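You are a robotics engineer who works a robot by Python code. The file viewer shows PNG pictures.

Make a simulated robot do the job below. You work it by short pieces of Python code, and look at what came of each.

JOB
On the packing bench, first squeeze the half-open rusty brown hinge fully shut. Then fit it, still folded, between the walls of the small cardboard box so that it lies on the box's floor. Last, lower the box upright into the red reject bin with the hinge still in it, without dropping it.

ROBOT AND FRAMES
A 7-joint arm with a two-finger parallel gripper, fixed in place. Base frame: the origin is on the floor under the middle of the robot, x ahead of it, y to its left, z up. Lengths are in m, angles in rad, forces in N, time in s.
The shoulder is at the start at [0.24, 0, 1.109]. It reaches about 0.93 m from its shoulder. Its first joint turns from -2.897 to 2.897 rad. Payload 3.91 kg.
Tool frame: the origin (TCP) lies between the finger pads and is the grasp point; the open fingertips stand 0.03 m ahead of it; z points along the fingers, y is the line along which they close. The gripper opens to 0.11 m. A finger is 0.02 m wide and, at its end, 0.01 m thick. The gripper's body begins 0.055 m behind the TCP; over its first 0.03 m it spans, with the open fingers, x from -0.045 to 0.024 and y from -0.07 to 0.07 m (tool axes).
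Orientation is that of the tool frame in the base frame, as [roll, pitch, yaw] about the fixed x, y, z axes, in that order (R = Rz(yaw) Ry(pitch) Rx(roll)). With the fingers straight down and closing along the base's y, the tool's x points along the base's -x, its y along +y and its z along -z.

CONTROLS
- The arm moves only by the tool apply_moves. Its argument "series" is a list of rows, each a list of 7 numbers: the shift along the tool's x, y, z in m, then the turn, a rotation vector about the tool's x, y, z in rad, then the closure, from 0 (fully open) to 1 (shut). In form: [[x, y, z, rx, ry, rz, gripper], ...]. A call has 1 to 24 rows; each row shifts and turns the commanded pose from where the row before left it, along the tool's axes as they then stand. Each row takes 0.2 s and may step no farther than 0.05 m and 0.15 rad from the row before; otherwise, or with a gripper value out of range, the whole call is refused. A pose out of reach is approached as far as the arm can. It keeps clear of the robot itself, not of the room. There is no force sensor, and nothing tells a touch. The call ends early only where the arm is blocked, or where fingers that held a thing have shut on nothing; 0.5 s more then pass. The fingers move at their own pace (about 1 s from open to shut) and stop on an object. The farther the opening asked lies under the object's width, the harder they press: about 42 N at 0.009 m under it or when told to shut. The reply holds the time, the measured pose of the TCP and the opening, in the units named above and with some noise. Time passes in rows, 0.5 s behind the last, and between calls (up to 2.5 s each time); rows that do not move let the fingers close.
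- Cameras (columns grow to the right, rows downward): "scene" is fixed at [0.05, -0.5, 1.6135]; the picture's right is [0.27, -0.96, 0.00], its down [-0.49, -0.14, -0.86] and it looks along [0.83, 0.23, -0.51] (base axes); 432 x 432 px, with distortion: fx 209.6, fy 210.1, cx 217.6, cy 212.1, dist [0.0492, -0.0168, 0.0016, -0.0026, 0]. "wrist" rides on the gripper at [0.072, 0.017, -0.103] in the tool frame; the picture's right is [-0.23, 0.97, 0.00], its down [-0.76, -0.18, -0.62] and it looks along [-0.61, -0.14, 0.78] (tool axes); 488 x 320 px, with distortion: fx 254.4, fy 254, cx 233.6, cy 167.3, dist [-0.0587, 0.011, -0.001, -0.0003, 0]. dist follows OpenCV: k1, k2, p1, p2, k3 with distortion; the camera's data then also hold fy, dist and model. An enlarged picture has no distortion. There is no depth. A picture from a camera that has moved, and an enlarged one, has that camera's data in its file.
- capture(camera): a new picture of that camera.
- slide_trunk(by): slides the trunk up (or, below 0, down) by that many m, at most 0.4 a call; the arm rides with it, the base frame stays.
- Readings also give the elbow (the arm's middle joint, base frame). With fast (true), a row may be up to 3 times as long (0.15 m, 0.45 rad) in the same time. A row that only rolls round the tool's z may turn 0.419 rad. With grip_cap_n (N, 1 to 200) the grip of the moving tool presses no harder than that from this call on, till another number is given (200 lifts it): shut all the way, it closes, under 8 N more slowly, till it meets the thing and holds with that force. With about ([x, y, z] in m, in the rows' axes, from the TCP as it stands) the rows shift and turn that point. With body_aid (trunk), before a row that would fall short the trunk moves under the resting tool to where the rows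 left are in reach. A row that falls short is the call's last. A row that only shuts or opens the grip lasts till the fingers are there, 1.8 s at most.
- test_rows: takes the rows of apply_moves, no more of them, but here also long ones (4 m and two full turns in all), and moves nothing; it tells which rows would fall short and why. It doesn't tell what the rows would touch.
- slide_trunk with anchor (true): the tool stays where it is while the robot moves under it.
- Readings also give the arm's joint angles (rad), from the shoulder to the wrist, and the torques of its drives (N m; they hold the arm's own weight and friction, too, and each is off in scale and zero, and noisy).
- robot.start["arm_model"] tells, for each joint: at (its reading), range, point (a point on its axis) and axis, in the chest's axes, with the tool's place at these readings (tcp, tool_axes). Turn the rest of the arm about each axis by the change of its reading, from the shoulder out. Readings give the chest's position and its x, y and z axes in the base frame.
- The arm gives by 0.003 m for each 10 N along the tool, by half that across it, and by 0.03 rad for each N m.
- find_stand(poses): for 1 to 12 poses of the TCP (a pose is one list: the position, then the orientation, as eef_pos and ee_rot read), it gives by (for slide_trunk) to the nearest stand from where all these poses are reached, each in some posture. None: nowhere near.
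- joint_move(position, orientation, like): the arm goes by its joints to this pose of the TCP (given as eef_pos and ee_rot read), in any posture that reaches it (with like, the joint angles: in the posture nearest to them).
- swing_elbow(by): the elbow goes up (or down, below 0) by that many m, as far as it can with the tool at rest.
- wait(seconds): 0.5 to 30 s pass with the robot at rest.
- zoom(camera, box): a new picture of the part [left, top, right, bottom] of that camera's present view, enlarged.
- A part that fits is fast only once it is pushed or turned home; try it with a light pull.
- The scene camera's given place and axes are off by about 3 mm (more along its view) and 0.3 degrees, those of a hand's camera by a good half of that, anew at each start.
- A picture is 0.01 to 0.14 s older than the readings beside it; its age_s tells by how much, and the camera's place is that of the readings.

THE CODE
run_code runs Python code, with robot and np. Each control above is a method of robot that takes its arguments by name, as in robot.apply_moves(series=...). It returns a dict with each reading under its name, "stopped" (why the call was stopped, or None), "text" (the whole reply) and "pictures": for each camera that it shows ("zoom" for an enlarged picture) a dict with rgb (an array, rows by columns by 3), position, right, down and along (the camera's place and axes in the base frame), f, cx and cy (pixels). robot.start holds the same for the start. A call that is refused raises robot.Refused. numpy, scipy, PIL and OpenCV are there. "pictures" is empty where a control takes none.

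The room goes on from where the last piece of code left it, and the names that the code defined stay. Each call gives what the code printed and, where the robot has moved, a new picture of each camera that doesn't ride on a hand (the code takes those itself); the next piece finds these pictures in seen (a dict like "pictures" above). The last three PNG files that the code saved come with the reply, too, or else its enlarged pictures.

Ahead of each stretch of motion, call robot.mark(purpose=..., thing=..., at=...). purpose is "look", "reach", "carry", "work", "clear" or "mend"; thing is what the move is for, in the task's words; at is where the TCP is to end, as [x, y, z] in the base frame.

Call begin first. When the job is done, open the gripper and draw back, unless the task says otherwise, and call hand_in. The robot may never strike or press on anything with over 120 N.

Request:
begin()

```text
The code runs in /workdir/runs/start0.
clock: 0.0
eef_pos: [0.4505, -0.151, 1.2971]
ee_rot: [-3.141, -0.001, 3.141]
gripper_width: 0.1098
joint angles: [-0.668, 2.131, 0.702, 1.922, 0.649, 2.011, 1.401]
joint torques: [0.44, 11.08, -5.14, -5.88, -0.01, -0.08, -0.04]
elbow: [0.4808, 0.1623, 1.3235]
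trunk travel left (down, up): [-0.624, 0.058]
chest position: [0.1398, 0.001, 1.1095]
chest axes: [[1.0, 0.0, 0.0], [0.0, 1.0, 0.0], [0.0, 0.0, 1.0]]
at 0 s; pictures: scene
```

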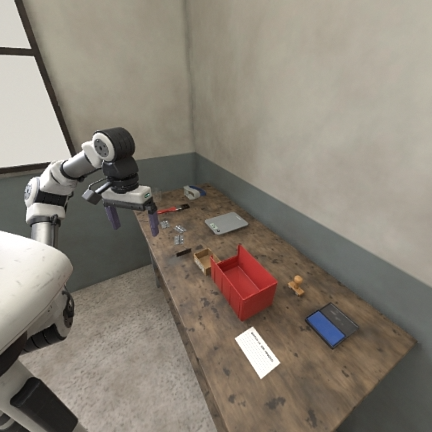

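```python
print(robot.start.keys())
print(robot.start['text'])
print(robot.start['arm_model'])
from PIL import Image
z1=robot.zoom(camera='scene',box=[140,180,290,330])
z2=robot.zoom(camera='scene',box=[155,210,227,282])
w=robot.capture(camera='wrist')
for k,r in (('z1',z1),('z2',z2),('w',w)):
    for n,p in r['pictures'].items():
        print(k,n,{a:b for a,b in p.items() if a!='rgb'},p['rgb'].shape)
        Image.fromarray(p['rgb']).save(k+'.png')
```

```text
dict_keys(['stopped', 'text', 'clock', 'eef_pos', 'ee_rot', 'gripper_width', 'joint angles', 'joint torques', 'elbow', 'trunk travel left (down, up)', 'chest position', 'chest axes', 'pictures', 'arm_model'])
clock: 0.0
eef_pos: [0.4505, -0.151, 1.2971]
ee_rot: [-3.141, -0.001, 3.141]
gripper_width: 0.1098
joint angles: [-0.668, 2.131, 0.702, 1.922, 0.649, 2.011, 1.401]
joint torques: [0.44, 11.08, -5.14, -5.88, -0.01, -0.08, -0.04]
elbow: [0.4808, 0.1623, 1.3235]
trunk travel left (down, up): [-0.624, 0.058]
chest position: [0.1398, 0.001, 1.1095]
chest axes: [[1.0, 0.0, 0.0], [0.0, 1.0, 0.0], [0.0, 0.0, 1.0]]
{'at': [-0.66759, 2.1307, 0.7018, 1.92161, 0.64909, 2.00992, 1.4015], 'range': [[-2.86234, 2.86234], [-1.15192, 2.16421], [-2.56563, 2.56563], [0.03491, 2.56563], [-2.86234, 2.86234], [-2.00713, 2.00713], [-3.00197, 3.00197]], 'point': [[0.1, 0.0, 0.1], [0.1, 0.0, 0.0], [0.1719, 0.0567, 0.0574], [0.3424, 0.1621, 0.214], [0.3479, 0.0675, 0.2885], [0.3106, -0.1509, 0.3925], [0.3106, -0.1509, 0.3225]], 'axis': [[0.0, 0.0, -1.0], [0.6191, -0.7853, 0.0], [0.6654, 0.5246, 0.5311], [0.7421, -0.3875, -0.547], [-0.1524, -0.8922, 0.4252], [0.9857, -0.1683, 0.0002], [0.0002, -0.0001, -1.0]], 'slides': [False, False, False, False, False, False, False], 'tcp': [0.3106, -0.1509, 0.1875], 'tool_axes': [[-1.0, -0.0002, -0.0002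], [-0.0002, 1.0, -0.0001], [0.0002, -0.0001, -1.0]]}
z1 zoom {'position': array([ 0.05  , -0.5   ,  1.6135]), 'right': array([ 0.2679, -0.9634,  0.    ]), 'down': array([-0.4926, -0.137 , -0.8594]), 'along': array([ 0.828 ,  0.2303, -0.5113]), 'f': 607.8, 'cx': 222.7, 'cy': 94.6, 'age_s': 0.039} (432, 432, 3)
z2 zoom {'position': array([ 0.05  , -0.5   ,  1.6135]), 'right': array([ 0.2679, -0.9634,  0.    ]), 'down': array([-0.4926, -0.137 , -0.8594]), 'along': array([ 0.828 ,  0.2303, -0.5113]), 'f': 1265.0, 'cx': 375.4, 'cy': 13.2, 'age_s': 0.039} (432, 432, 3)
w wrist {'position': array([ 0.3771, -0.1343,  1.3993]), 'right': array([ 2.272e-01,  9.739e-01, -4.000e-04]), 'down': array([ 0.7614, -0.1774,  0.6236]), 'along': array([ 0.6072, -0.142 , -0.7817]), 'f': 254.4, 'cx': 233.6, 'cy': 167.3, 'fy': 254.0, 'dist': array([-0.0587,  0.011 , -0.001 , -0.0003,  0.    ]), 'model': 'radial', 'age_s': 0.052} (320, 488, 3)
at 0 s; pictures: z1.png, z2.png, w.png
```

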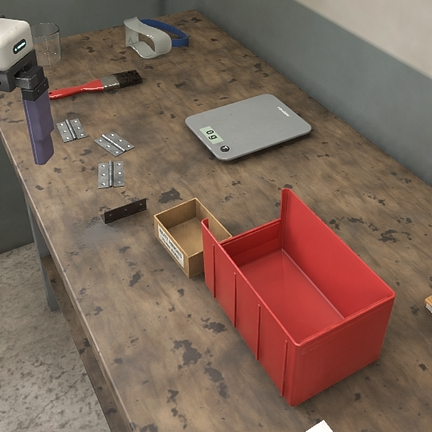

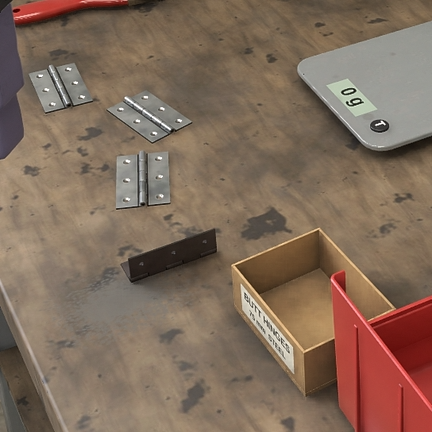

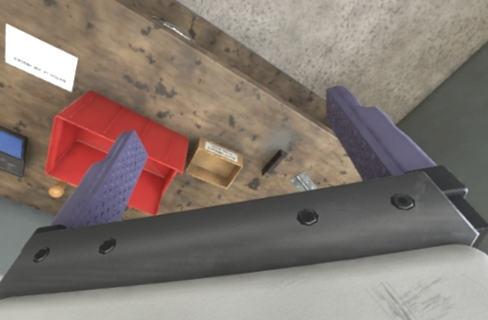

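```python
import cv2, pickle
P={}
def keep(name,r,scale=1):
    p=list(r['pictures'].values())[0] if 'pictures' in r else r
    P[name]=p
    im=Image.fromarray(p['rgb'])
    if scale!=1: im=im.resize((im.width*scale,im.height*scale),Image.LANCZOS)
    im.save(name+'.png')
    print(name,{a:b for a,b in p.items() if a!='rgb'},p['rgb'].shape)
    return p
P['z1']=z1['pictures']['zoom'];P['z2']=z2['pictures']['zoom'];P['w']=w['pictures']['wrist']
keep('sh',robot.zoom(camera='scene',box=[170,240,198,268]),2)
keep('wh',robot.zoom(camera='wrist',box=[250,138,298,186]),2)
keep('wb',robot.zoom(camera='wrist',box=[180,125,255,200]),2)
```

```text
sh {'position': array([ 0.05  , -0.5   ,  1.6135]), 'right': array([ 0.2679, -0.9634,  0.    ]), 'down': array([-0.4926, -0.137 , -0.8594]), 'along': array([ 0.828 ,  0.2303, -0.5113]), 'f': 3248.3, 'cx': 733.3, 'cy': -427.8, 'age_s': 0.039} (432, 432, 3)
wh {'position': array([ 0.3771, -0.1343,  1.3993]), 'right': array([ 2.272e-01,  9.739e-01, -4.000e-04]), 'down': array([ 0.7614, -0.1774,  0.6236]), 'along': array([ 0.6072, -0.142 , -0.7817]), 'f': 1692.1, 'cx': -25.6, 'cy': 195.7, 'age_s': 0.052} (321, 488, 3)
wb {'position': array([ 0.3771, -0.1343,  1.3993]), 'right': array([ 2.272e-01,  9.739e-01, -4.000e-04]), 'down': array([ 0.7614, -0.1774,  0.6236]), 'along': array([ 0.6072, -0.142 , -0.7817]), 'f': 1084.0, 'cx': 312.8, 'cy': 180.9, 'age_s': 0.052} (321, 488, 3)
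at 0 s; pictures: sh.png, wh.png, wb.png
```

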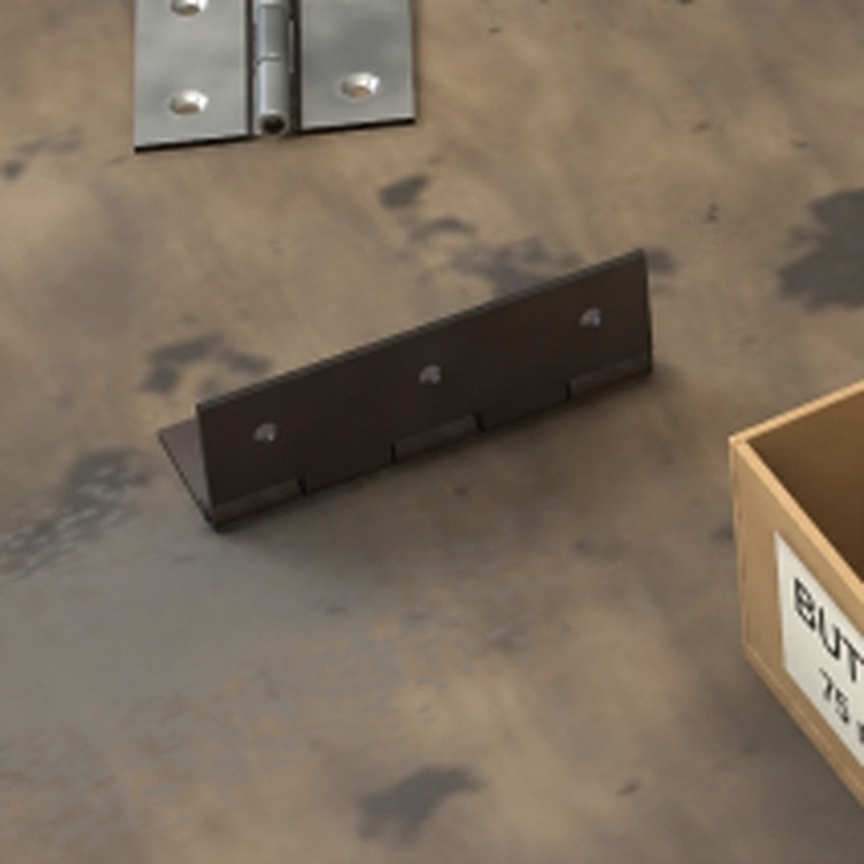

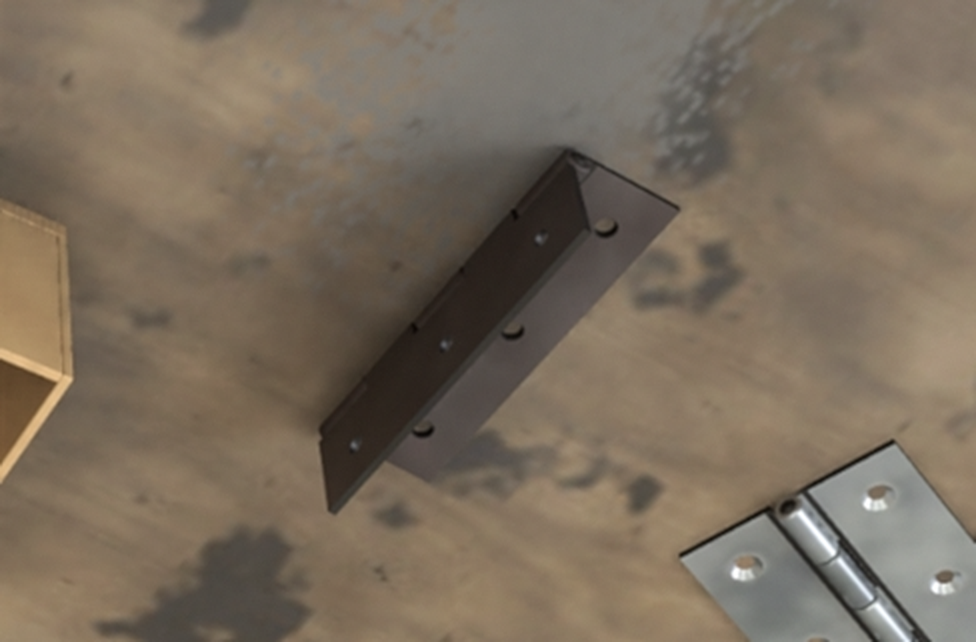

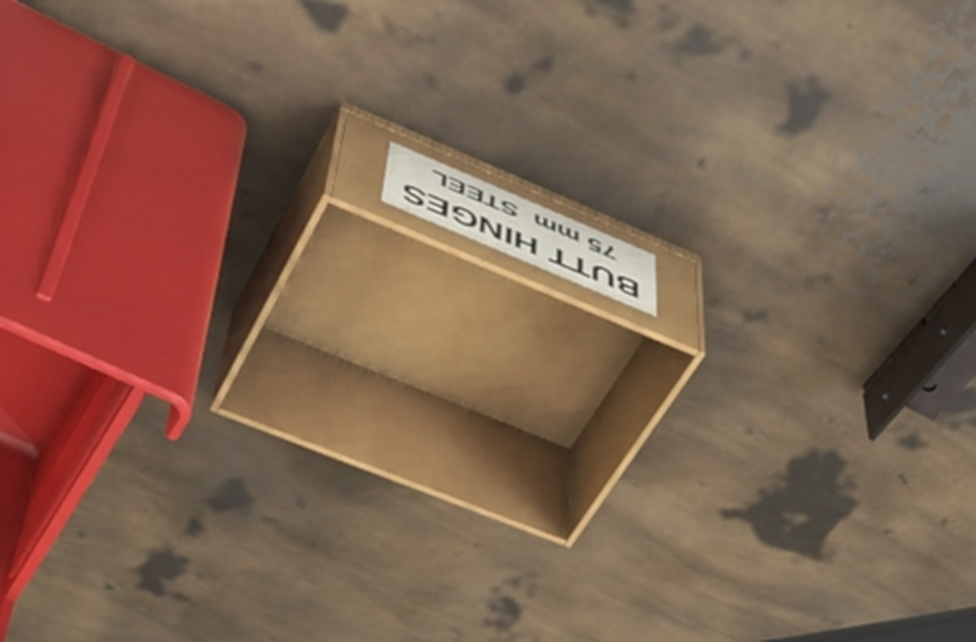

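```python
keep('sb',robot.zoom(camera='scene',box=[188,243,226,281]),2)
keep('sr',robot.zoom(camera='scene',box=[200,238,286,324]),2)
keep('wr',robot.zoom(camera='wrist',box=[35,85,200,220]),2)
```

```text
sb {'position': array([ 0.05  , -0.5   ,  1.6135]), 'right': array([ 0.2679, -0.9634,  0.    ]), 'down': array([-0.4926, -0.137 , -0.8594]), 'along': array([ 0.828 ,  0.2303, -0.5113]), 'f': 2390.7, 'cx': 335.8, 'cy': -348.6, 'age_s': 0.039} (432, 432, 3)
sr {'position': array([ 0.05  , -0.5   ,  1.6135]), 'right': array([ 0.2679, -0.9634,  0.    ]), 'down': array([-0.4926, -0.137 , -0.8594]), 'along': array([ 0.828 ,  0.2303, -0.5113]), 'f': 1055.9, 'cx': 88.4, 'cy': -125.9, 'age_s': 0.039} (432, 432, 3)
wr {'position': array([ 0.3771, -0.1343,  1.3993]), 'right': array([ 2.272e-01,  9.739e-01, -4.000e-04]), 'down': array([ 0.7614, -0.1774,  0.6236]), 'along': array([ 0.6072, -0.142 , -0.7817]), 'f': 582.2, 'cx': 518.4, 'cy': 195.3, 'age_s': 0.052} (321, 488, 3)
at 0 s; pictures: sb.png, sr.png, wr.png
```

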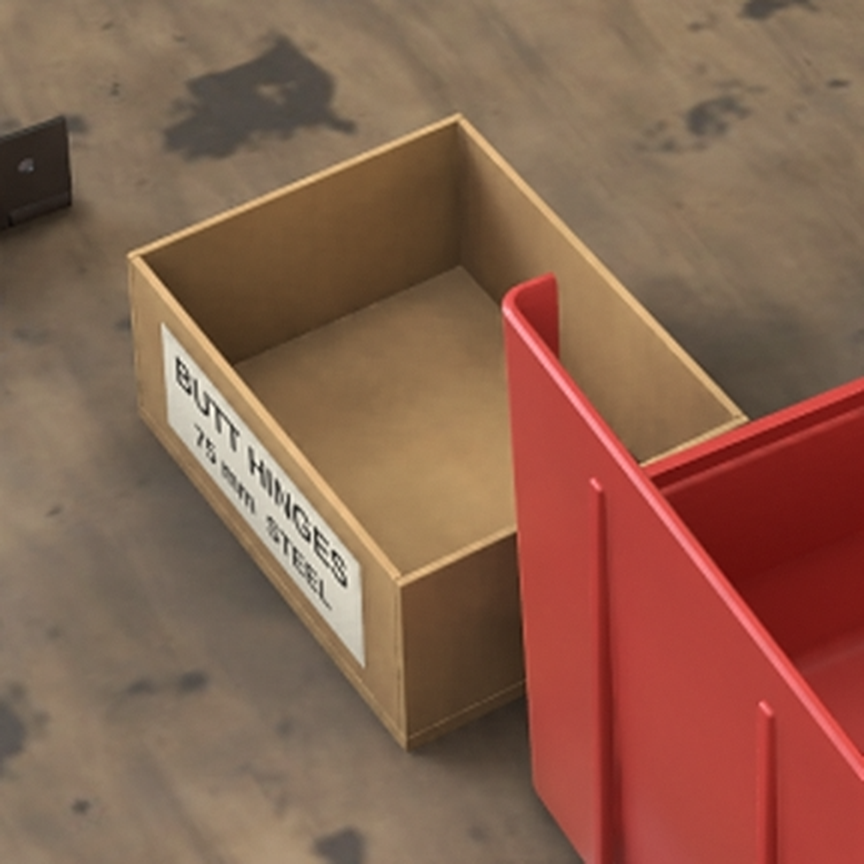

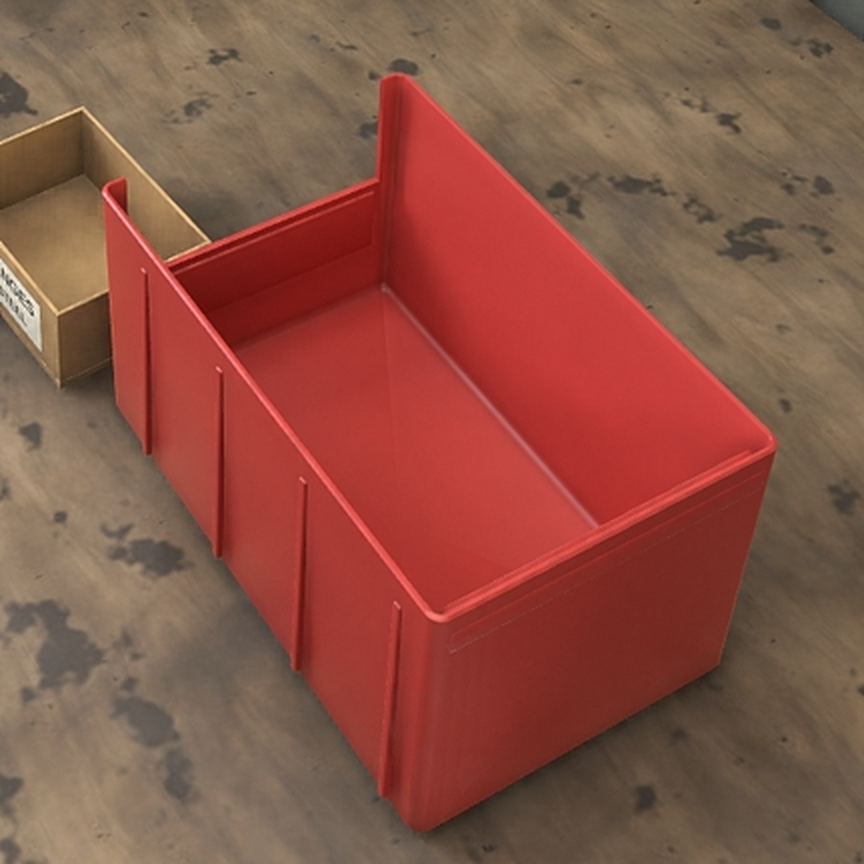

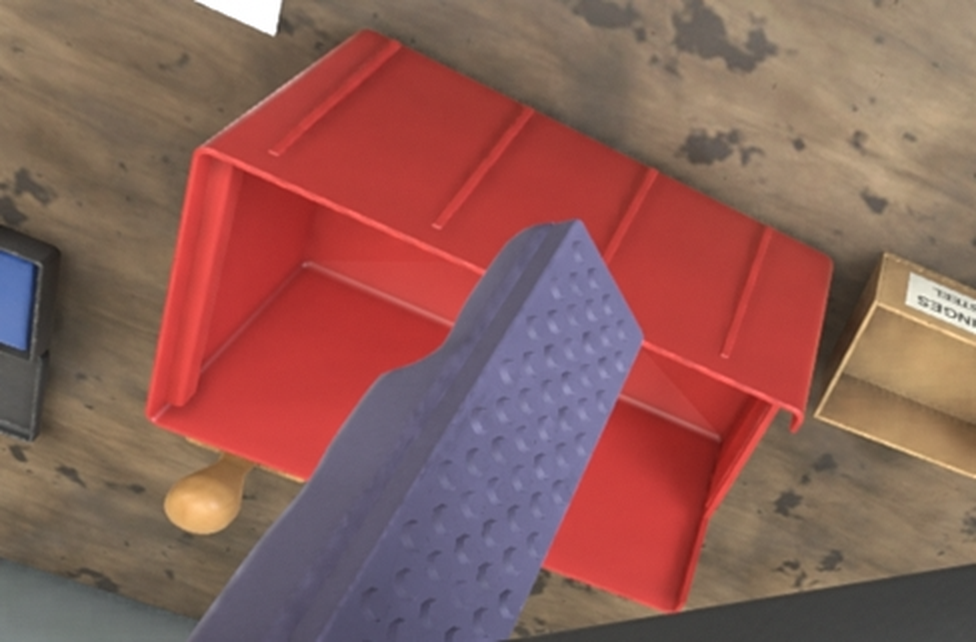

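```python
np.set_printoptions(precision=4,suppress=True,linewidth=160)
def ray(n,u,v,s=2):
    p=P[n] if isinstance(n,str) else n
    u=(u+0.5)/s-0.5; v=(v+0.5)/s-0.5
    if 'dist' in p:
        K=np.array([[p['f'],0,p['cx']],[0,p['fy'],p['cy']],[0,0,1]])
        x,y=cv2.undistortPoints(np.array([[[u,v]]],float),K,np.array(p['dist']))[0,0]
    else:
        x=(u-p['cx'])/p['f'];y=(v-p['cy'])/p['f']
    d=x*np.array(p['right'])+y*np.array(p['down'])+np.array(p['along'])
    return np.array(p['position']),d/np.linalg.norm(d)
def tri(*obs):
    A=np.zeros((3,3));b=np.zeros(3);rs=[ray(*o) for o in obs]
    for o,d in rs:
        M=np.eye(3)-np.outer(d,d);A+=M;b+=M@o
    X=np.linalg.solve(A,b)
    return X,[round(float(np.linalg.norm(np.cross(X-o,d))),4) for o,d in rs]
def onz(n,u,v,z,s=2):
    o,d=ray(n,u,v,s);return o+d*(z-o[2])/d[2]
def proj(n,X,s=2):
    p=P[n] if isinstance(n,str) else n
    d=np.array(X)-p['position'];z=d@p['along']
    x=d@p['right']/z;y=d@p['down']/z
    if 'dist' in p:
        k1,k2,p1,p2,k3=p['dist'];r2=x*x+y*y;c=1+k1*r2+k2*r2*r2
        x,y=x*c+2*p1*x*y+p2*(r2+2*x*x),y*c+p1*(r2+2*y*y)+2*p2*x*y
    u=x*p['f']+p['cx'];v=y*p.get('fy',p['f'])+p['cy']
    return np.array([(u+0.5)*s-0.5,(v+0.5)*s-0.5]).T
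pts={
'h top near':(('sh',199,405),('wh',588,230)),
'h top far':(('sh',642,251),('wh',333,513)),
'h flat near':(('sh',159,430),('wh',680,209)),
'h knuckle near':(('sh',217,529),('wh',568,150)),
'h knuckle far':(('sh',652,370),('wh',320,431)),
'hole1':(('sh',265,433),('wh',541,237)),
'hole2':(('sh',430,375),('wh',446,344)),
'hole3':(('sh',591,318),('wh',355,446)),
'steel c1':(('sh',135,150),('wh',893,441)),
'steel c2':(('sh',415,121),('wh',680,556)),
'box top A':(('sb',129,257),('wb',705,354)),
'box top B':(('sb',459,114),('wb',569,547)),
'box top C':(('sb',747,420),('wb',211,410)),
'box top D':(('sb',400,585),('wb',327,196)),
'box bot D':(('sb',407,750),('wb',343,102)),
'box bot A':(('sb',139,412),('wb',700,257)),
'bin top near right':(('sr',436,620),('wr',200,148)),
'bin top far right':(('sr',775,446),('wr',149,418)),
'bin top far left':(('sr',394,73),('wr',680,610)),
'bin top near left':(('sr',104,188),('wr',803,412)),
'bin bot near right':(('sr',420,832),('wr',364,30)),
'bin bot near left':(('sr',117,405),('wr',832,260)),
'bin floor far left':(('sr',385,288),('wr',720,440)),
'rib1 top':(('sr',144,269),('wr',726,356)),
'rib3 top':(('sr',302,478),('wr',437,227)),
'rib4 top':(('sr',397,603),('wr',274,153)),
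}
T={}
for k,o in pts.items():
    X,e=tri(*o);T[k]=X;print(k,X,e)
```

```text
h top near [ 0.7325 -0.1058  0.9313] [0.0014, 0.0014]
h top far [ 0.786  -0.158   0.9306] [0.0011, 0.0011]
h flat near [ 0.7505 -0.0877  0.9064] [0.0014, 0.0014]
h knuckle near [ 0.7339 -0.1055  0.9049] [0.0011, 0.0011]
h knuckle far [ 0.7859 -0.1583  0.9063] [0.0007, 0.0007]
hole1 [ 0.7387 -0.1133  0.9223] [0.0011, 0.0011]
hole2 [ 0.7585 -0.1325  0.922 ] [0.001, 0.001]
hole3 [ 0.7781 -0.1519  0.922 ] [0.0009, 0.0009]
steel c1 [ 0.8137 -0.0535  0.9059] [0.0012, 0.0012]
steel c2 [ 0.8349 -0.0953  0.9046] [0.0012, 0.0012]
box top A [ 0.7305 -0.1955  0.9481] [0.0008, 0.0008]
box top B [ 0.7892 -0.2474  0.9496] [0.0007, 0.0007]
box top C [ 0.7176 -0.3292  0.9498] [0.0006, 0.0006]
box top D [ 0.6589 -0.2773  0.949 ] [0.0008, 0.0008]
box bot D [ 0.6581 -0.2776  0.9059] [0.0009, 0.0009]
box bot A [ 0.729  -0.1955  0.9066] [0.0011, 0.0011]
bin top near right [ 0.4934 -0.4622  1.0287] [0.0006, 0.0006]
bin top far right [ 0.5956 -0.5645  1.0282] [0.0, 0.0]
bin top far left [ 0.7582 -0.3996  1.0284] [0.0008, 0.0008]
bin top near left [ 0.6568 -0.3     1.0269] [0.0014, 0.0014]
bin bot near right [ 0.4988 -0.4631  0.9071] [0.0008, 0.0008]
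bin bot near left [ 0.6559 -0.3044  0.9063] [0.0002, 0.0002]
bin floor far left [ 0.7513 -0.4032  0.9099] [0.0001, 0.0001]
rib1 top [ 0.6289 -0.325   1.0162] [0.0011, 0.0011]
rib3 top [ 0.546  -0.4068  1.0174] [0.0008, 0.0008]
rib4 top [ 0.5051 -0.4479  1.017 ] [0.0008, 0.0008]
at 0 s; pictures: none, as the robot has not moved
```

```python
keep('sg',robot.zoom(camera='scene',box=[75,150,170,245]),2)
keep('wfl',robot.zoom(camera='wrist',box=[95,120,165,190]),2)
keep('wfr',robot.zoom(camera='wrist',box=[315,75,385,145]),2)
```

```text
sg {'position': array([ 0.05  , -0.5   ,  1.6135]), 'right': array([ 0.2679, -0.9634,  0.    ]), 'down': array([-0.4926, -0.137 , -0.8594]), 'along': array([ 0.828 ,  0.2303, -0.5113]), 'f': 961.4, 'cx': 643.8, 'cy': 282.4, 'age_s': 0.039} (432, 432, 3)
wfl {'position': array([ 0.3771, -0.1343,  1.3993]), 'right': array([ 0.2272,  0.9739, -0.0004]), 'down': array([ 0.7614, -0.1774,  0.6236]), 'along': array([ 0.6072, -0.142 , -0.7817]), 'f': 1144.6, 'cx': 716.3, 'cy': 216.7, 'age_s': 0.052} (321, 488, 3)
wfr {'position': array([ 0.3771, -0.1343,  1.3993]), 'right': array([ 0.2272,  0.9739, -0.0004]), 'down': array([ 0.7614, -0.1774,  0.6236]), 'along': array([ 0.6072, -0.142 , -0.7817]), 'f': 1128.7, 'cx': -283.1, 'cy': 420.6, 'age_s': 0.052} (321, 488, 3)
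at 0 s; pictures: sg.png, wfl.png, wfr.png
```

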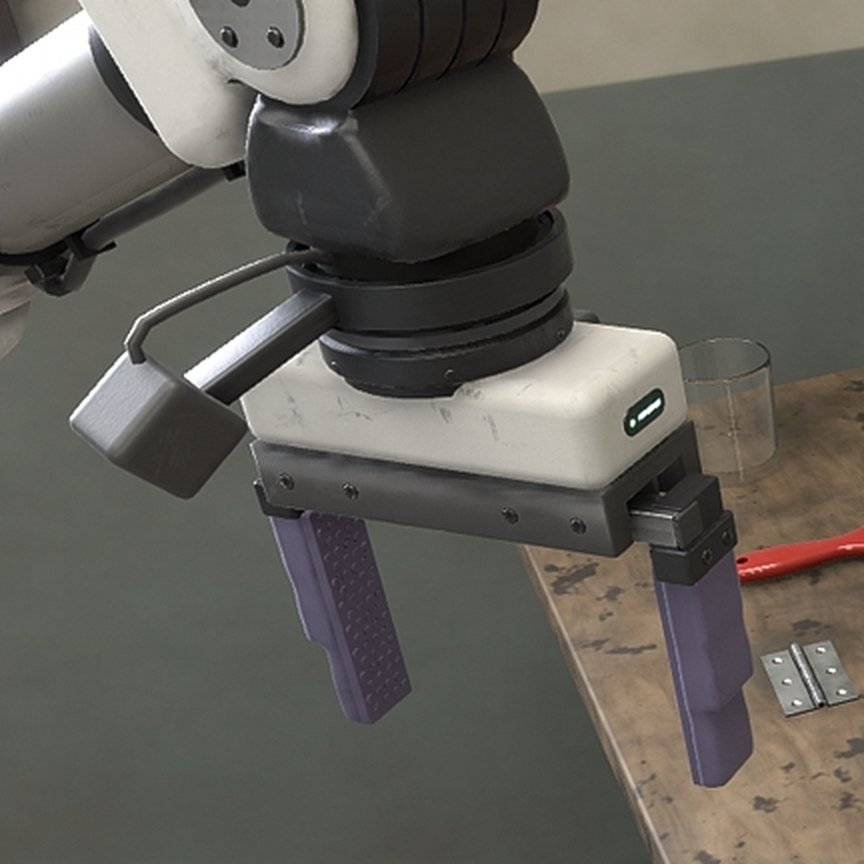

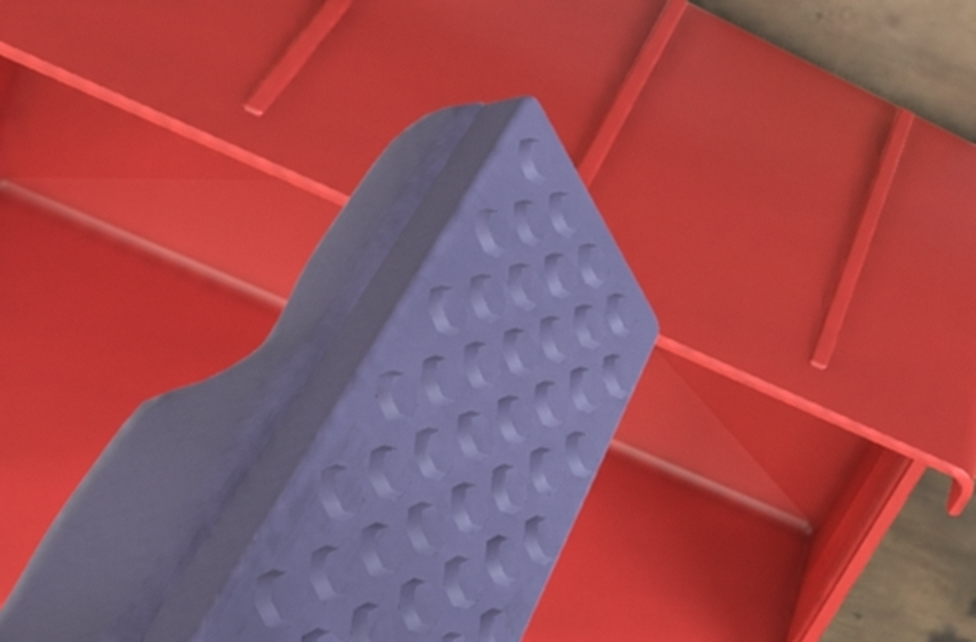

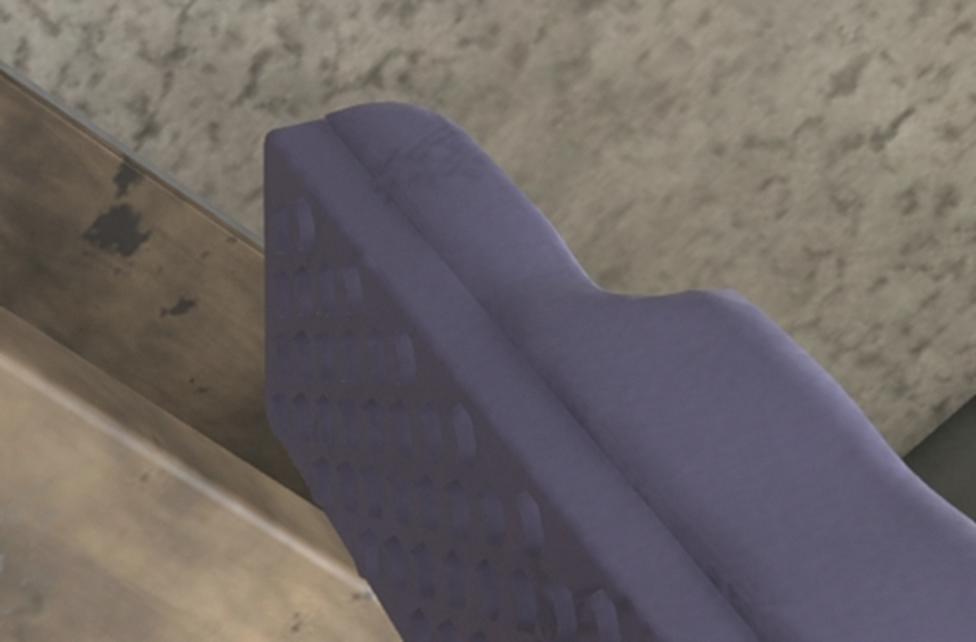

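```python
from scipy.spatial.transform import Rotation as Rot
from scipy.optimize import least_squares
def pose(r): return np.array(r['eef_pos']),Rot.from_euler('xyz',r['ee_rot']).as_matrix()
p0,R0=pose(robot.start)
print(w['text'])
for sy,n in ((-1,'wfl'),(1,'wfr')):
    for sx in (1,-1):
        X=p0+R0@np.array([sx*.01,sy*.055,.03]);print(n,sx,proj(n,X),proj('sg',X))
print('cam in tool',R0.T@(P['w']['position']-p0))
print(tri(('wfl',532,94),('sg',694,784)),tri(('wfr',265,133),('sg',372,724)),tri(('wfr',266,420),('sg',411,690)))
am=robot.start['arm_model']
q_at=np.array(am['at']);rng=np.array(am['range']);chest0=np.array(robot.start['chest position'])
def fk(q,chest=chest0,allp=False):
    Rm=np.eye(3);t=np.zeros(3);ps=[]
    for i in range(7):
        a=np.array(am['axis'][i]);p=np.array(am['point'][i])
        ps.append(Rm@p+t+chest)
        Ri=Rot.from_rotvec(a/np.linalg.norm(a)*(q[i]-q_at[i])).as_matrix()
        t=t+Rm@(p-Ri@p);Rm=Rm@Ri
    out=(Rm@np.array(am['tcp'])+t+chest,Rm@np.array(am['tool_axes']).T)
    return out+(np.array(ps),) if allp else out
def ik(p,Rm,q0):
    def f(q):
        a,b=fk(q);return np.r_[(a-p)*100,Rot.from_matrix(b@Rm.T).as_rotvec()*30,(q-q0)*0.02]
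    s=least_squares(f,np.clip(q0,rng[:,0]+1e-3,rng[:,1]-1e-3),bounds=(rng[:,0],rng[:,1]))
    return s.x,np.linalg.norm(s.fun[:6])
Rdown=np.diag([-1.,1,-1])
def Ryaw(d): return Rot.from_euler('z',d,degrees=True).as_matrix()@Rdown
ax=np.array([.7071,-.7071,0])
for y1,y2,y3 in ((-45,-131,-45),(135,229,135)):
    q=q_at.copy();print()
    way=[(p0,0,0),(np.array([.785,-.11,.935]),y1,30),(np.array([.77,-.125,.935]),y1,0),(np.array([.724,-.262,.94]),y2,0),(np.array([.63,-.43,1.1]),y3,0),(np.array([.63,-.43,.96]),y3,0)]
    for (a,ya,ta),(b,yb,tb) in zip(way,way[1:]):
        for s in np.linspace(0,1,12)[1:]:
            Rm=Rot.from_rotvec(-ax*np.radians(ta+(tb-ta)*s)).as_matrix()@Ryaw(ya+(yb-ya)*s)
            q,e=ik(a+(b-a)*s,Rm,q)
        print(yb,q,round(e,3),Rm[:,2],fk(q,allp=True)[2][3])
```

```text
taken
wfl 1 [598.5118 110.494 ] [683.485  785.4893]
wfl -1 [723.5825 346.7328] [718.2773 746.9102]
wfr 1 [290.5791 163.7229] [366.1074 727.3128]
wfr -1 [289.3549 450.4177] [408.069 691.921]
cam in tool [ 0.0735  0.0166 -0.1021]
(array([ 0.4389, -0.2098,  1.2684]), [0.0012, 0.0012]) (array([ 0.4383, -0.0989,  1.2695]), [0.0014, 0.0014]) (array([ 0.4577, -0.0986,  1.2692]), [0.0012, 0.0012])

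-45 [-0.4795  1.1673  0.9844  1.36    1.5708  2.0063  3.002 ] 2.095 [-0.3536 -0.3536 -0.866 ] [0.5539 0.1312 0.9861]
-45 [-0.5474  1.3859  1.3128  1.6274  1.747   1.8346  2.8946] 0.0 [ 0.  0. -1.] [0.5611 0.1569 1.0522]
-131 [-0.1682  2.1642  2.2828  2.1135  2.0554  0.6051  3.002 ] 19.397 [ 0.  0. -1.] [0.5512 0.0268 1.2917]
-45 [0.1806 1.726  1.239  1.313  1.4987 1.929  2.3944] 0.0 [ 0.  0. -1.] [ 0.5819 -0.0953  1.1765]
-45 [0.1186 1.5284 1.3791 1.4578 1.6354 1.7562 2.3608] 0.0 [ 0.  0. -1.] [ 0.5931 -0.0759  1.1009]

135 [-0.5606  1.7436  1.7978  1.284   0.8148  1.4785  0.1698] 0.0 [-0.3536 -0.3536 -0.866 ] [0.5596 0.1612 1.1636]
135 [-0.5212  1.9914  1.916   1.6274  1.1443  1.233  -0.1725] 0.0 [ 0.  0. -1.] [0.5455 0.1383 1.2456]
229 [-0.1524  2.159   2.1408  1.6004  0.9128  1.087  -1.9581] 0.0 [ 0.  0. -1.] [0.5508 0.0187 1.2934]
135 [ 0.1528  2.1349  1.7752  1.3132  0.9752  1.5412 -0.612 ] 0.0 [ 0.  0. -1.] [ 0.539  -0.08    1.2959]
135 [ 0.1507  1.9779  1.9043  1.458   1.1132  1.3139 -0.6936] 0.0 [ 0.  0. -1.] [ 0.5661 -0.0822  1.2414]
at 0 s; pictures: none, as the robot has not moved
```

```python
obs=[('wfl',(532,93),(.01,-.055,.03)),('wfl',(662,330),(-.01,-.055,.03)),('wfr',(264,132),(.01,.055,.03)),('wfr',(266,420),(-.01,.055,.03))]
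def adj(p,dt,dr):
    Rr=Rot.from_rotvec(dr).as_matrix();q=dict(p);q['position']=p['position']+dt
    for k in('right','down','along'):q[k]=Rr@p[k]
    return q
for mode in (0,1):
    def f(x):
        r=[]
        for n,uv,X in obs:
            X=np.array(X)+np.array([0,np.sign(X[1])*x[6]*mode,0])
            r+=list((proj(adj(P[n],R0@x[:3],R0@x[3:6]),p0+R0@X)-uv)/2)
        return np.r_[r,x[:3]/.003,x[3:6]/.003,x[6]/.002]
    s=least_squares(f,np.zeros(7),x_scale=1e-3);print(s.x,s.fun)
for i in range(4):
    c=robot.capture(camera='wrist');print({k:v for k,v in c.items() if k!='pictures'},c['pictures']['wrist']['position'])
```

```text
[-0.0034  0.002   0.0025 -0.0017 -0.0023  0.0007  0.    ] [-0.4762 -1.6003  1.2872  1.4146 -0.0786 -1.9286 -0.5826  2.4055 -1.1192  0.6746  0.8352 -0.5774 -0.7729  0.2206  0.    ]
[-0.0017  0.0027 -0.0012 -0.0011 -0.0004  0.001   0.0016] [ 0.0287 -0.0156 -0.0081 -0.1363  0.2002 -0.1903 -0.1951  0.3706 -0.5757  0.8908 -0.3966 -0.3605 -0.1238  0.3463  0.7835]
{'stopped': None, 'text': 'taken', 'taken': ''} [ 0.3771 -0.1343  1.3993]
{'stopped': None, 'text': 'taken', 'taken': ''} [ 0.3771 -0.1343  1.3993]
{'stopped': None, 'text': 'taken', 'taken': ''} [ 0.3771 -0.1343  1.3993]
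{'stopped': None, 'text': 'taken', 'taken': ''} [ 0.3771 -0.1343  1.3993]
at 0 s; pictures: none, as the robot has not moved
```

```python
from scipy.spatial.transform import Slerp
ZT=0.905
a_h=T['h top far']-T['h top near']+T['h knuckle far']-T['h knuckle near'];a_h[2]=0;a_h/=np.linalg.norm(a_h)
n_h=np.cross([0,0,1],a_h);ez=np.array([0,0,1.])
O_h=(T['h knuckle far']+T['h knuckle near'])/2+np.array([.001,.001,0]);O_h[2]=ZT
print(a_h,n_h,O_h)
def Rh(th):
    t=np.radians(th);z=-np.sin(t)*n_h-np.cos(t)*ez
    return np.c_[a_h,np.cross(z,a_h),z]
def tcp_from_Bouter(u,h,th,wd):
    Rm=Rh(th);return O_h+u*n_h+h*ez-Rm@np.array([0,-(wd/2+.01),.03]),Rm
def tcp_from_A(u,h,th,wd):
    Rm=Rh(th);return O_h+u*n_h+h*ez-Rm@np.array([0,wd/2,.03]),Rm
clo=lambda wd:float(np.clip(1-wd/.11,0,1))
cmd=[p0.copy(),R0.copy(),.11]
def rows_of(poses,start=None):
    p,Rm=(start or cmd)[:2];rows=[]
    for q,Q,wd in poses:
        rows.append([*map(float,Rm.T@(q-p)),*map(float,Rot.from_matrix(Rm.T@Q).as_rotvec()),clo(wd)]);p,Rm=q,Q
    return rows
def ease(n,k=None):
    k=k or max(1,n//4);v=np.minimum(1,np.minimum(np.arange(1,n+1),np.arange(n,0,-1))/(k+1));return np.cumsum(v)/v.sum()
def slerp(A,B,s): return A@Rot.from_rotvec(s*Rot.from_matrix(A.T@B).as_rotvec()).as_matrix()
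def bez(ps,s):
    ps=[np.array(p) for p in ps]
    while len(ps)>1: ps=[a+(b-a)*s for a,b in zip(ps,ps[1:])]
    return ps[0]
LOG=[]
def go(poses,**kw):
    global last
    r=robot.apply_moves(series=rows_of(poses),**kw)
    cmd[:]=[poses[-1][0].copy(),poses[-1][1].copy(),poses[-1][2]]
    p,Rm=pose(r);last=r;LOG.append((list(cmd),r))
    print(r['text']);print('stopped',r['stopped'],'err mm',(p-cmd[0])*1e3,'rot err',Rot.from_matrix(Rm@cmd[1].T).as_rotvec())
    return r
pg,Rg=tcp_from_Bouter(.031,.0005,22,.040)
pre=pg-0.04*Rg[:,2]
path=[(bez([p0,p0+(pre-p0)*np.array([.6,.6,.2]),pre-0.10*Rg[:,2],pre],s),slerp(R0,Rg,s),.11+(.040-.11)*min(1,s*1.2)) for s in ease(24,4)]
rows=np.array(rows_of(path));print(pre,np.linalg.norm(rows[:,:3],axis=1).max(),np.linalg.norm(rows[:,3:6],axis=1).max())
print(robot.test_rows(series=rows.tolist())['text'])
```

```text
[ 0.7083 -0.7059  0.    ] [ 0.7059  0.7083 -0.    ] [ 0.7609 -0.1309  0.905 ]
[ 0.7816 -0.1101  0.9816] 0.030992333154176942 0.11867251794685812
every row is in reach
at 0 s; pictures: scene
```

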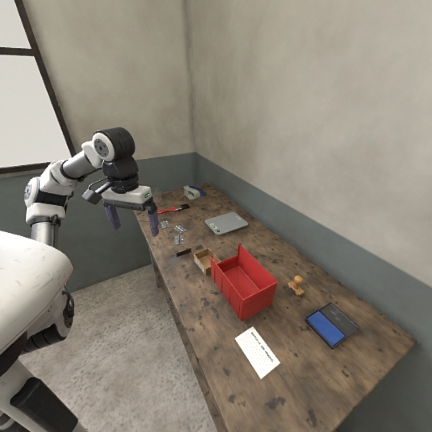

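```python
robot.mark(purpose='reach',thing='half-open rusty brown hinge',at=[float(v) for v in pg])
go(path)
keep('w1',robot.capture(camera='wrist'),2)
keep('s1',robot.zoom(camera='scene',box=[160,205,225,270]),2)
```

```text
clock: 5.2
eef_pos: [0.7815, -0.1103, 0.9817]
ee_rot: [2.759, 0.0, -0.781]
gripper_width: 0.0402
joint angles: [-0.586, 1.848, 1.747, 1.377, 0.88, 1.477, 0.073]
joint torques: [-0.02, 22.71, -8.81, -2.59, -0.35, -0.13, -0.05]
elbow: [0.5473, 0.1614, 1.2019]
joints allow a turn about the tool's z of: [2.967, -3.316]
trunk travel left (down, up): [-0.624, 0.058]
chest position: [0.1399, -0.0007, 1.1096]
chest axes: [[1.0, 0.0, 0.0], [0.0, 1.0, -0.0001], [0.0, 0.0001, 1.0]]
stopped None err mm [-0.1312 -0.2192  0.0589] rot err [ 0.001  -0.001   0.0027]
w1 {'position': array([ 0.8485, -0.1467,  1.0822]), 'right': array([-0.7983, -0.481 ,  0.3624]), 'down': array([-0.2621,  0.8192,  0.51  ]), 'along': array([-0.5422,  0.3122, -0.78  ]), 'f': 254.4, 'cx': 233.6, 'cy': 167.3, 'fy': 254.0, 'dist': array([-0.0587,  0.011 , -0.001 , -0.0003,  0.    ]), 'model': 'radial', 'age_s': 0.031} (320, 488, 3)
s1 {'position': array([ 0.05  , -0.5   ,  1.6135]), 'right': array([ 0.2679, -0.9634,  0.    ]), 'down': array([-0.4926, -0.137 , -0.8594]), 'along': array([ 0.828 ,  0.2303, -0.5113]), 'f': 1400.7, 'cx': 382.4, 'cy': 47.5, 'age_s': 0.051} (432, 432, 3)
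at 5 s; pictures: scene, w1.png, s1.png
```

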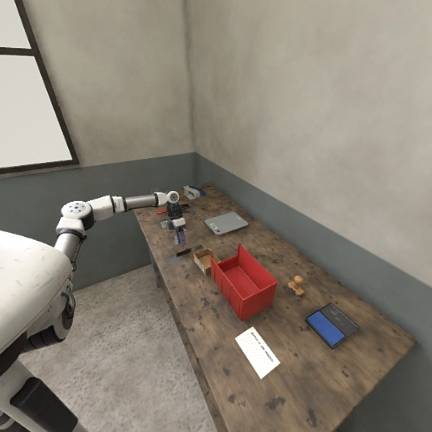

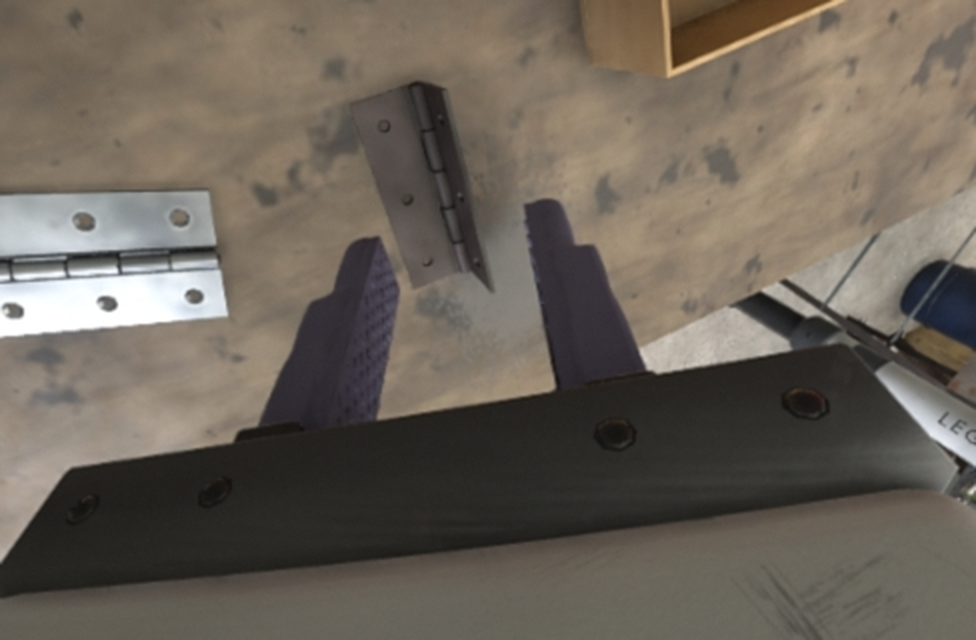

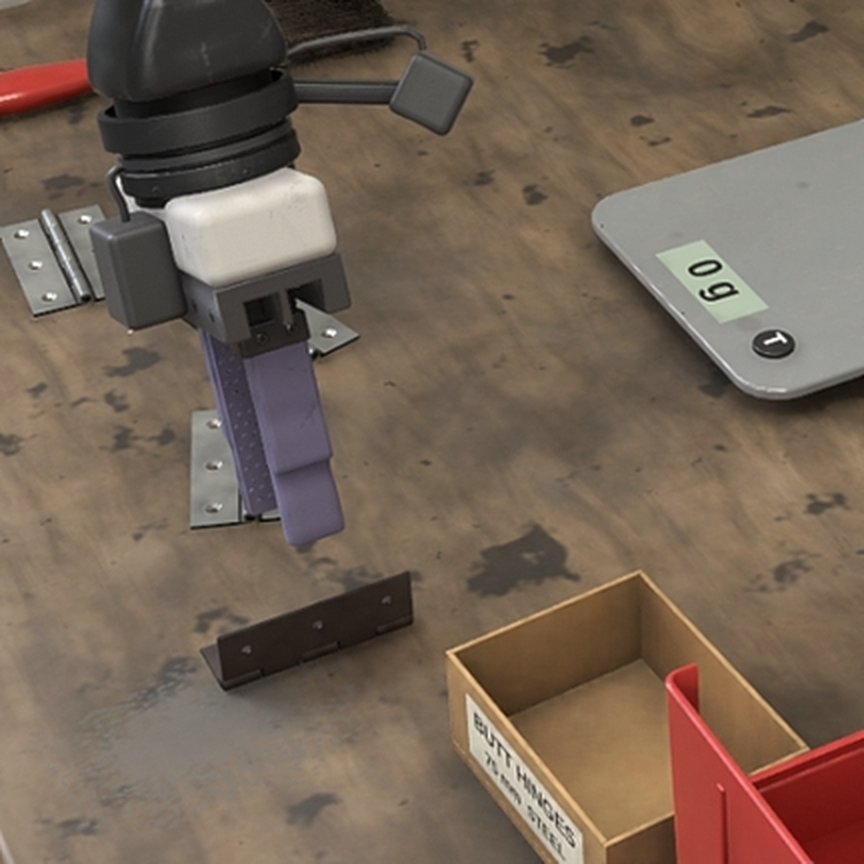

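```python
def bright(name,g=0.6,s=2):
    im=(255*(P[name]['rgb']/255.)**g).astype(np.uint8);im=Image.fromarray(im);im.resize((im.width*s,im.height*s),Image.LANCZOS).save(name+'.png')
keep('w1a',robot.zoom(camera='wrist',box=[165,30,241,80]),2);bright('w1a')
keep('w1b',robot.zoom(camera='wrist',box=[165,85,295,160]),2);bright('w1b')
keep('w1c',robot.zoom(camera='wrist',box=[25,88,140,164]),2)
```

```text
w1a {'position': array([ 0.8485, -0.1467,  1.0822]), 'right': array([-0.7983, -0.481 ,  0.3624]), 'down': array([-0.2621,  0.8192,  0.51  ]), 'along': array([-0.5422,  0.3122, -0.78  ]), 'f': 1565.8, 'cx': 435.9, 'cy': 862.2, 'age_s': 0.031} (321, 488, 3)
w1b {'position': array([ 0.8485, -0.1467,  1.0822]), 'right': array([-0.7983, -0.481 ,  0.3624]), 'down': array([-0.2621,  0.8192,  0.51  ]), 'along': array([-0.5422,  0.3122, -0.78  ]), 'f': 946.1, 'cx': 257.5, 'cy': 328.7, 'age_s': 0.031} (321, 488, 3)
w1c {'position': array([ 0.8485, -0.1467,  1.0822]), 'right': array([-0.7983, -0.481 ,  0.3624]), 'down': array([-0.2621,  0.8192,  0.51  ]), 'along': array([-0.5422,  0.3122, -0.78  ]), 'f': 1009.5, 'cx': 862.0, 'cy': 330.6, 'age_s': 0.031} (321, 488, 3)
at 5 s; pictures: w1a.png, w1b.png, w1c.png
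```

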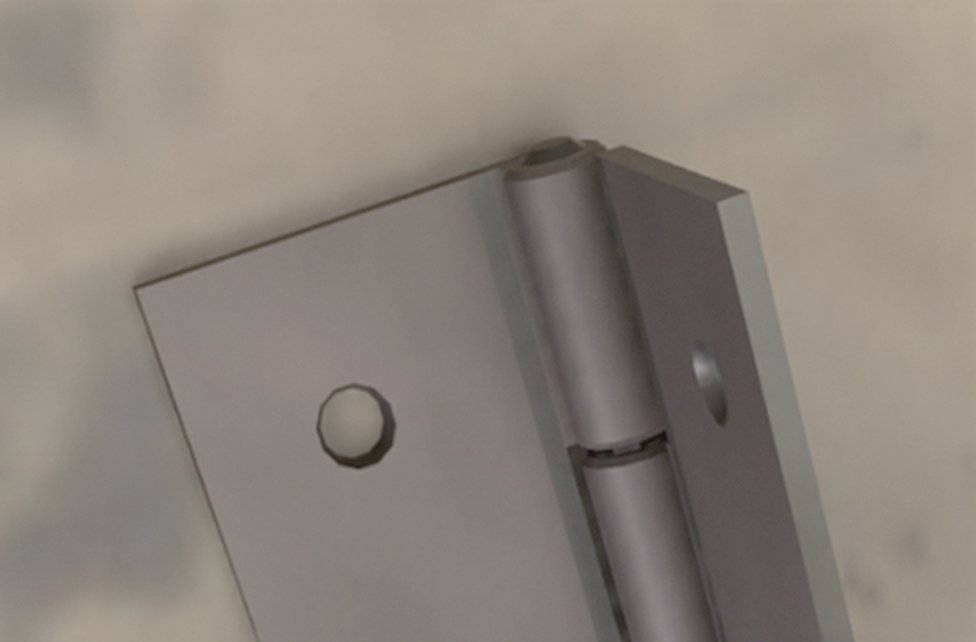

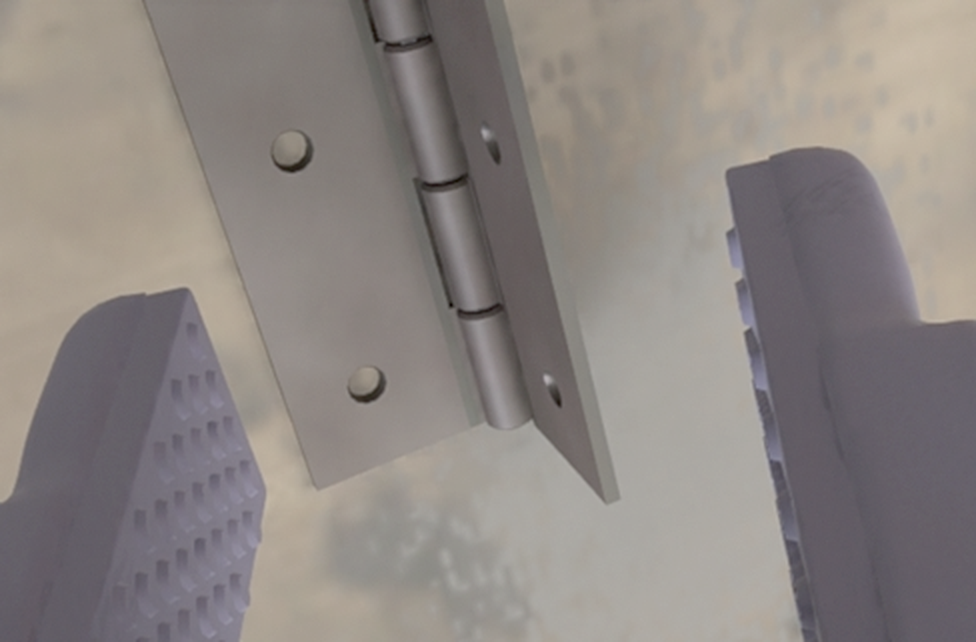

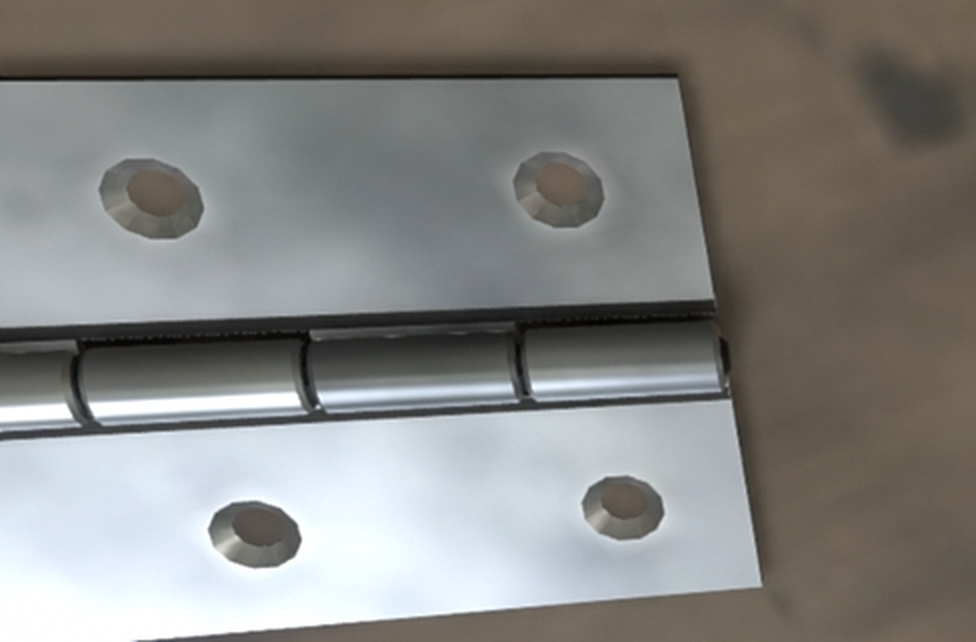

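```python
p1,R1=pose(last)
SHOT={0:(p0,R0),1:(p1,R1)}
shot={n:0 for n in('w','wh','wb','wr','wfl','wfr')};shot.update({n:1 for n in('w1','w1a','w1b','w1c')})
OB={k:list(v) for k,v in pts.items() if not k.startswith('bin') and 'knuckle' not in k}
OB['h top near'].append(('w1b',620,498));OB['h top far'].append(('w1a',749,192))
OB['h top near'][1]=('wh',585,228);OB['h top far'][1]=('wh',330,511);OB['h top near'][0]=('sh',202,409);OB['h top far'][0]=('sh',644,254)
OB['h flat near'].append(('w1b',317,489))
OB['fh1']=[('wh',606,228),('w1b',366,384)]
OB['steel c1'].append(('w1c',762,586));OB['steel c2'].append(('w1c',678,78))
OB['steel c1'][0]=('sh',134,147);OB['steel c2'][0]=('sh',415,118);OB['steel c1'][1]=('wh',894,443);OB['steel c2'][1]=('wh',681,557)
OB['box top A'].append(('w1',668,77))
FING=[('wfl',(532,93),1,-1,.1098),('wfl',(662,330),-1,-1,.1098),('wfr',(264,132),1,1,.1098),('wfr',(266,420),-1,1,.1098),
('w1b',(188,286),1,-1,.0402),('w1b',(267,490),-1,-1,.0402),('w1b',(725,169),1,1,.0402)]
def cam(n,x):
    if n in shot:
        k=shot[n];Rm=SHOT[k][1];e=x[15+6*k:21+6*k]
        return adj(P[n],Rm@x[:3]+e[:3],Rm@x[3:6]+e[3:])
    return adj(P[n],x[6:9],x[9:12])
def BA():
    keys=list(OB);nb=15+6*len(SHOT)
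    def f(x):
        r=[];cams={}
        def C(n):
            if n not in cams:cams[n]=cam(n,x)
            return cams[n]
        for i,k in enumerate(keys):
            for n,u,v in OB[k]: r+=list((proj(C(n),x[nb+3*i:nb+3*i+3])-(u,v))/1.5)
        for n,uv,sx,sy,wd in FING:
            k=shot[n];p,Rm=SHOT[k]
            r+=list((proj(adj(P[n],Rm@x[:3],Rm@x[3:6]),p+Rm@np.array([sx*(.01+x[13]),sy*(wd/2+x[12]),.03+x[14]]))-uv)/2.5)
        pr=np.r_[[.002]*3,[.003]*3,[.004]*3,[.005]*3,.002,.0005,.0003,([.0003]*3+[.0007]*3)*len(SHOT)]
        return np.r_[r,x[:nb]/pr]
    x0=np.r_[np.zeros(nb),np.concatenate([tri(*OB[k])[0] for k in keys])]
    s=least_squares(f,x0,x_scale=1e-3);sd=np.sqrt(np.diag(np.linalg.inv(s.jac.T@s.jac)))
    print('cost',s.cost,len(s.fun)-len(x0));print(s.x[:nb]*1e3);print(sd[:15]*1e3)
    out={k:s.x[nb+3*i:nb+3*i+3] for i,k in enumerate(keys)}
    for i,k in enumerate(keys):print(k,out[k],sd[nb+3*i:nb+3*i+3]*1e3)
    return s.x[:nb],out
xc,B=BA()
print(R1.T@(P['w1']['position']-p1))
```

```text
cost 56.05826001613838 44
[-3.9838  1.7754  0.8843 -1.1685  4.4084 -0.594  -0.1536  1.7721  0.0582 -4.1996  1.4247  2.9453  0.4229 -0.2325 -0.0801 -0.085  -0.1835 -0.1089 -0.4344
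  0.4319 -0.4307  0.0859  0.1735  0.1086  0.2387 -0.0379 -0.0524]
[0.3674 0.2315 0.5414 1.2979 1.4731 1.121  2.1608 2.2916 2.6027 2.3297 2.4832 1.8311 0.173  0.0809 0.2956]
h top near [ 0.7347 -0.1037  0.9253] [0.4378 0.3537 0.718 ]
h top far [ 0.7874 -0.1562  0.9256] [0.4135 0.3417 0.7839]
h flat near [ 0.7531 -0.085   0.9002] [0.4338 0.3768 0.7859]
hole1 [ 0.741  -0.1107  0.9167] [0.7888 0.4412 1.1036]
hole2 [ 0.7607 -0.1302  0.9167] [0.8025 0.4345 1.1044]
hole3 [ 0.78   -0.1497  0.917 ] [0.8329 0.4315 1.1249]
steel c1 [ 0.8162 -0.0505  0.9006] [0.4329 0.4545 0.8658]
steel c2 [ 0.836  -0.093   0.9006] [0.4228 0.4202 0.9547]
box top A [ 0.7324 -0.1933  0.9433] [0.5572 0.4    0.7583]
box top B [ 0.791  -0.2454  0.9452] [1.1202 0.478  1.3503]
box top C [ 0.7199 -0.3276  0.9452] [0.9772 0.5476 1.3598]
box top D [ 0.6611 -0.2757  0.944 ] [0.8107 0.4664 1.2823]
box bot D [ 0.6605 -0.276   0.9004] [0.8316 0.4834 1.3781]
box bot A [ 0.7314 -0.1935  0.9011] [0.9686 0.4735 1.3456]
rib1 top [ 0.6311 -0.3234  1.012 ] [1.1054 0.6831 1.5313]
rib3 top [ 0.5483 -0.4058  1.0133] [0.8544 0.8876 1.453 ]
rib4 top [ 0.5073 -0.4473  1.0128] [0.7783 1.0168 1.4429]
fh1 [ 0.7539 -0.0983  0.9004] [0.4407 0.3738 0.8117]
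[ 0.0732  0.0177 -0.1012]
at 5 s; pictures: none, as the robot has not moved
```

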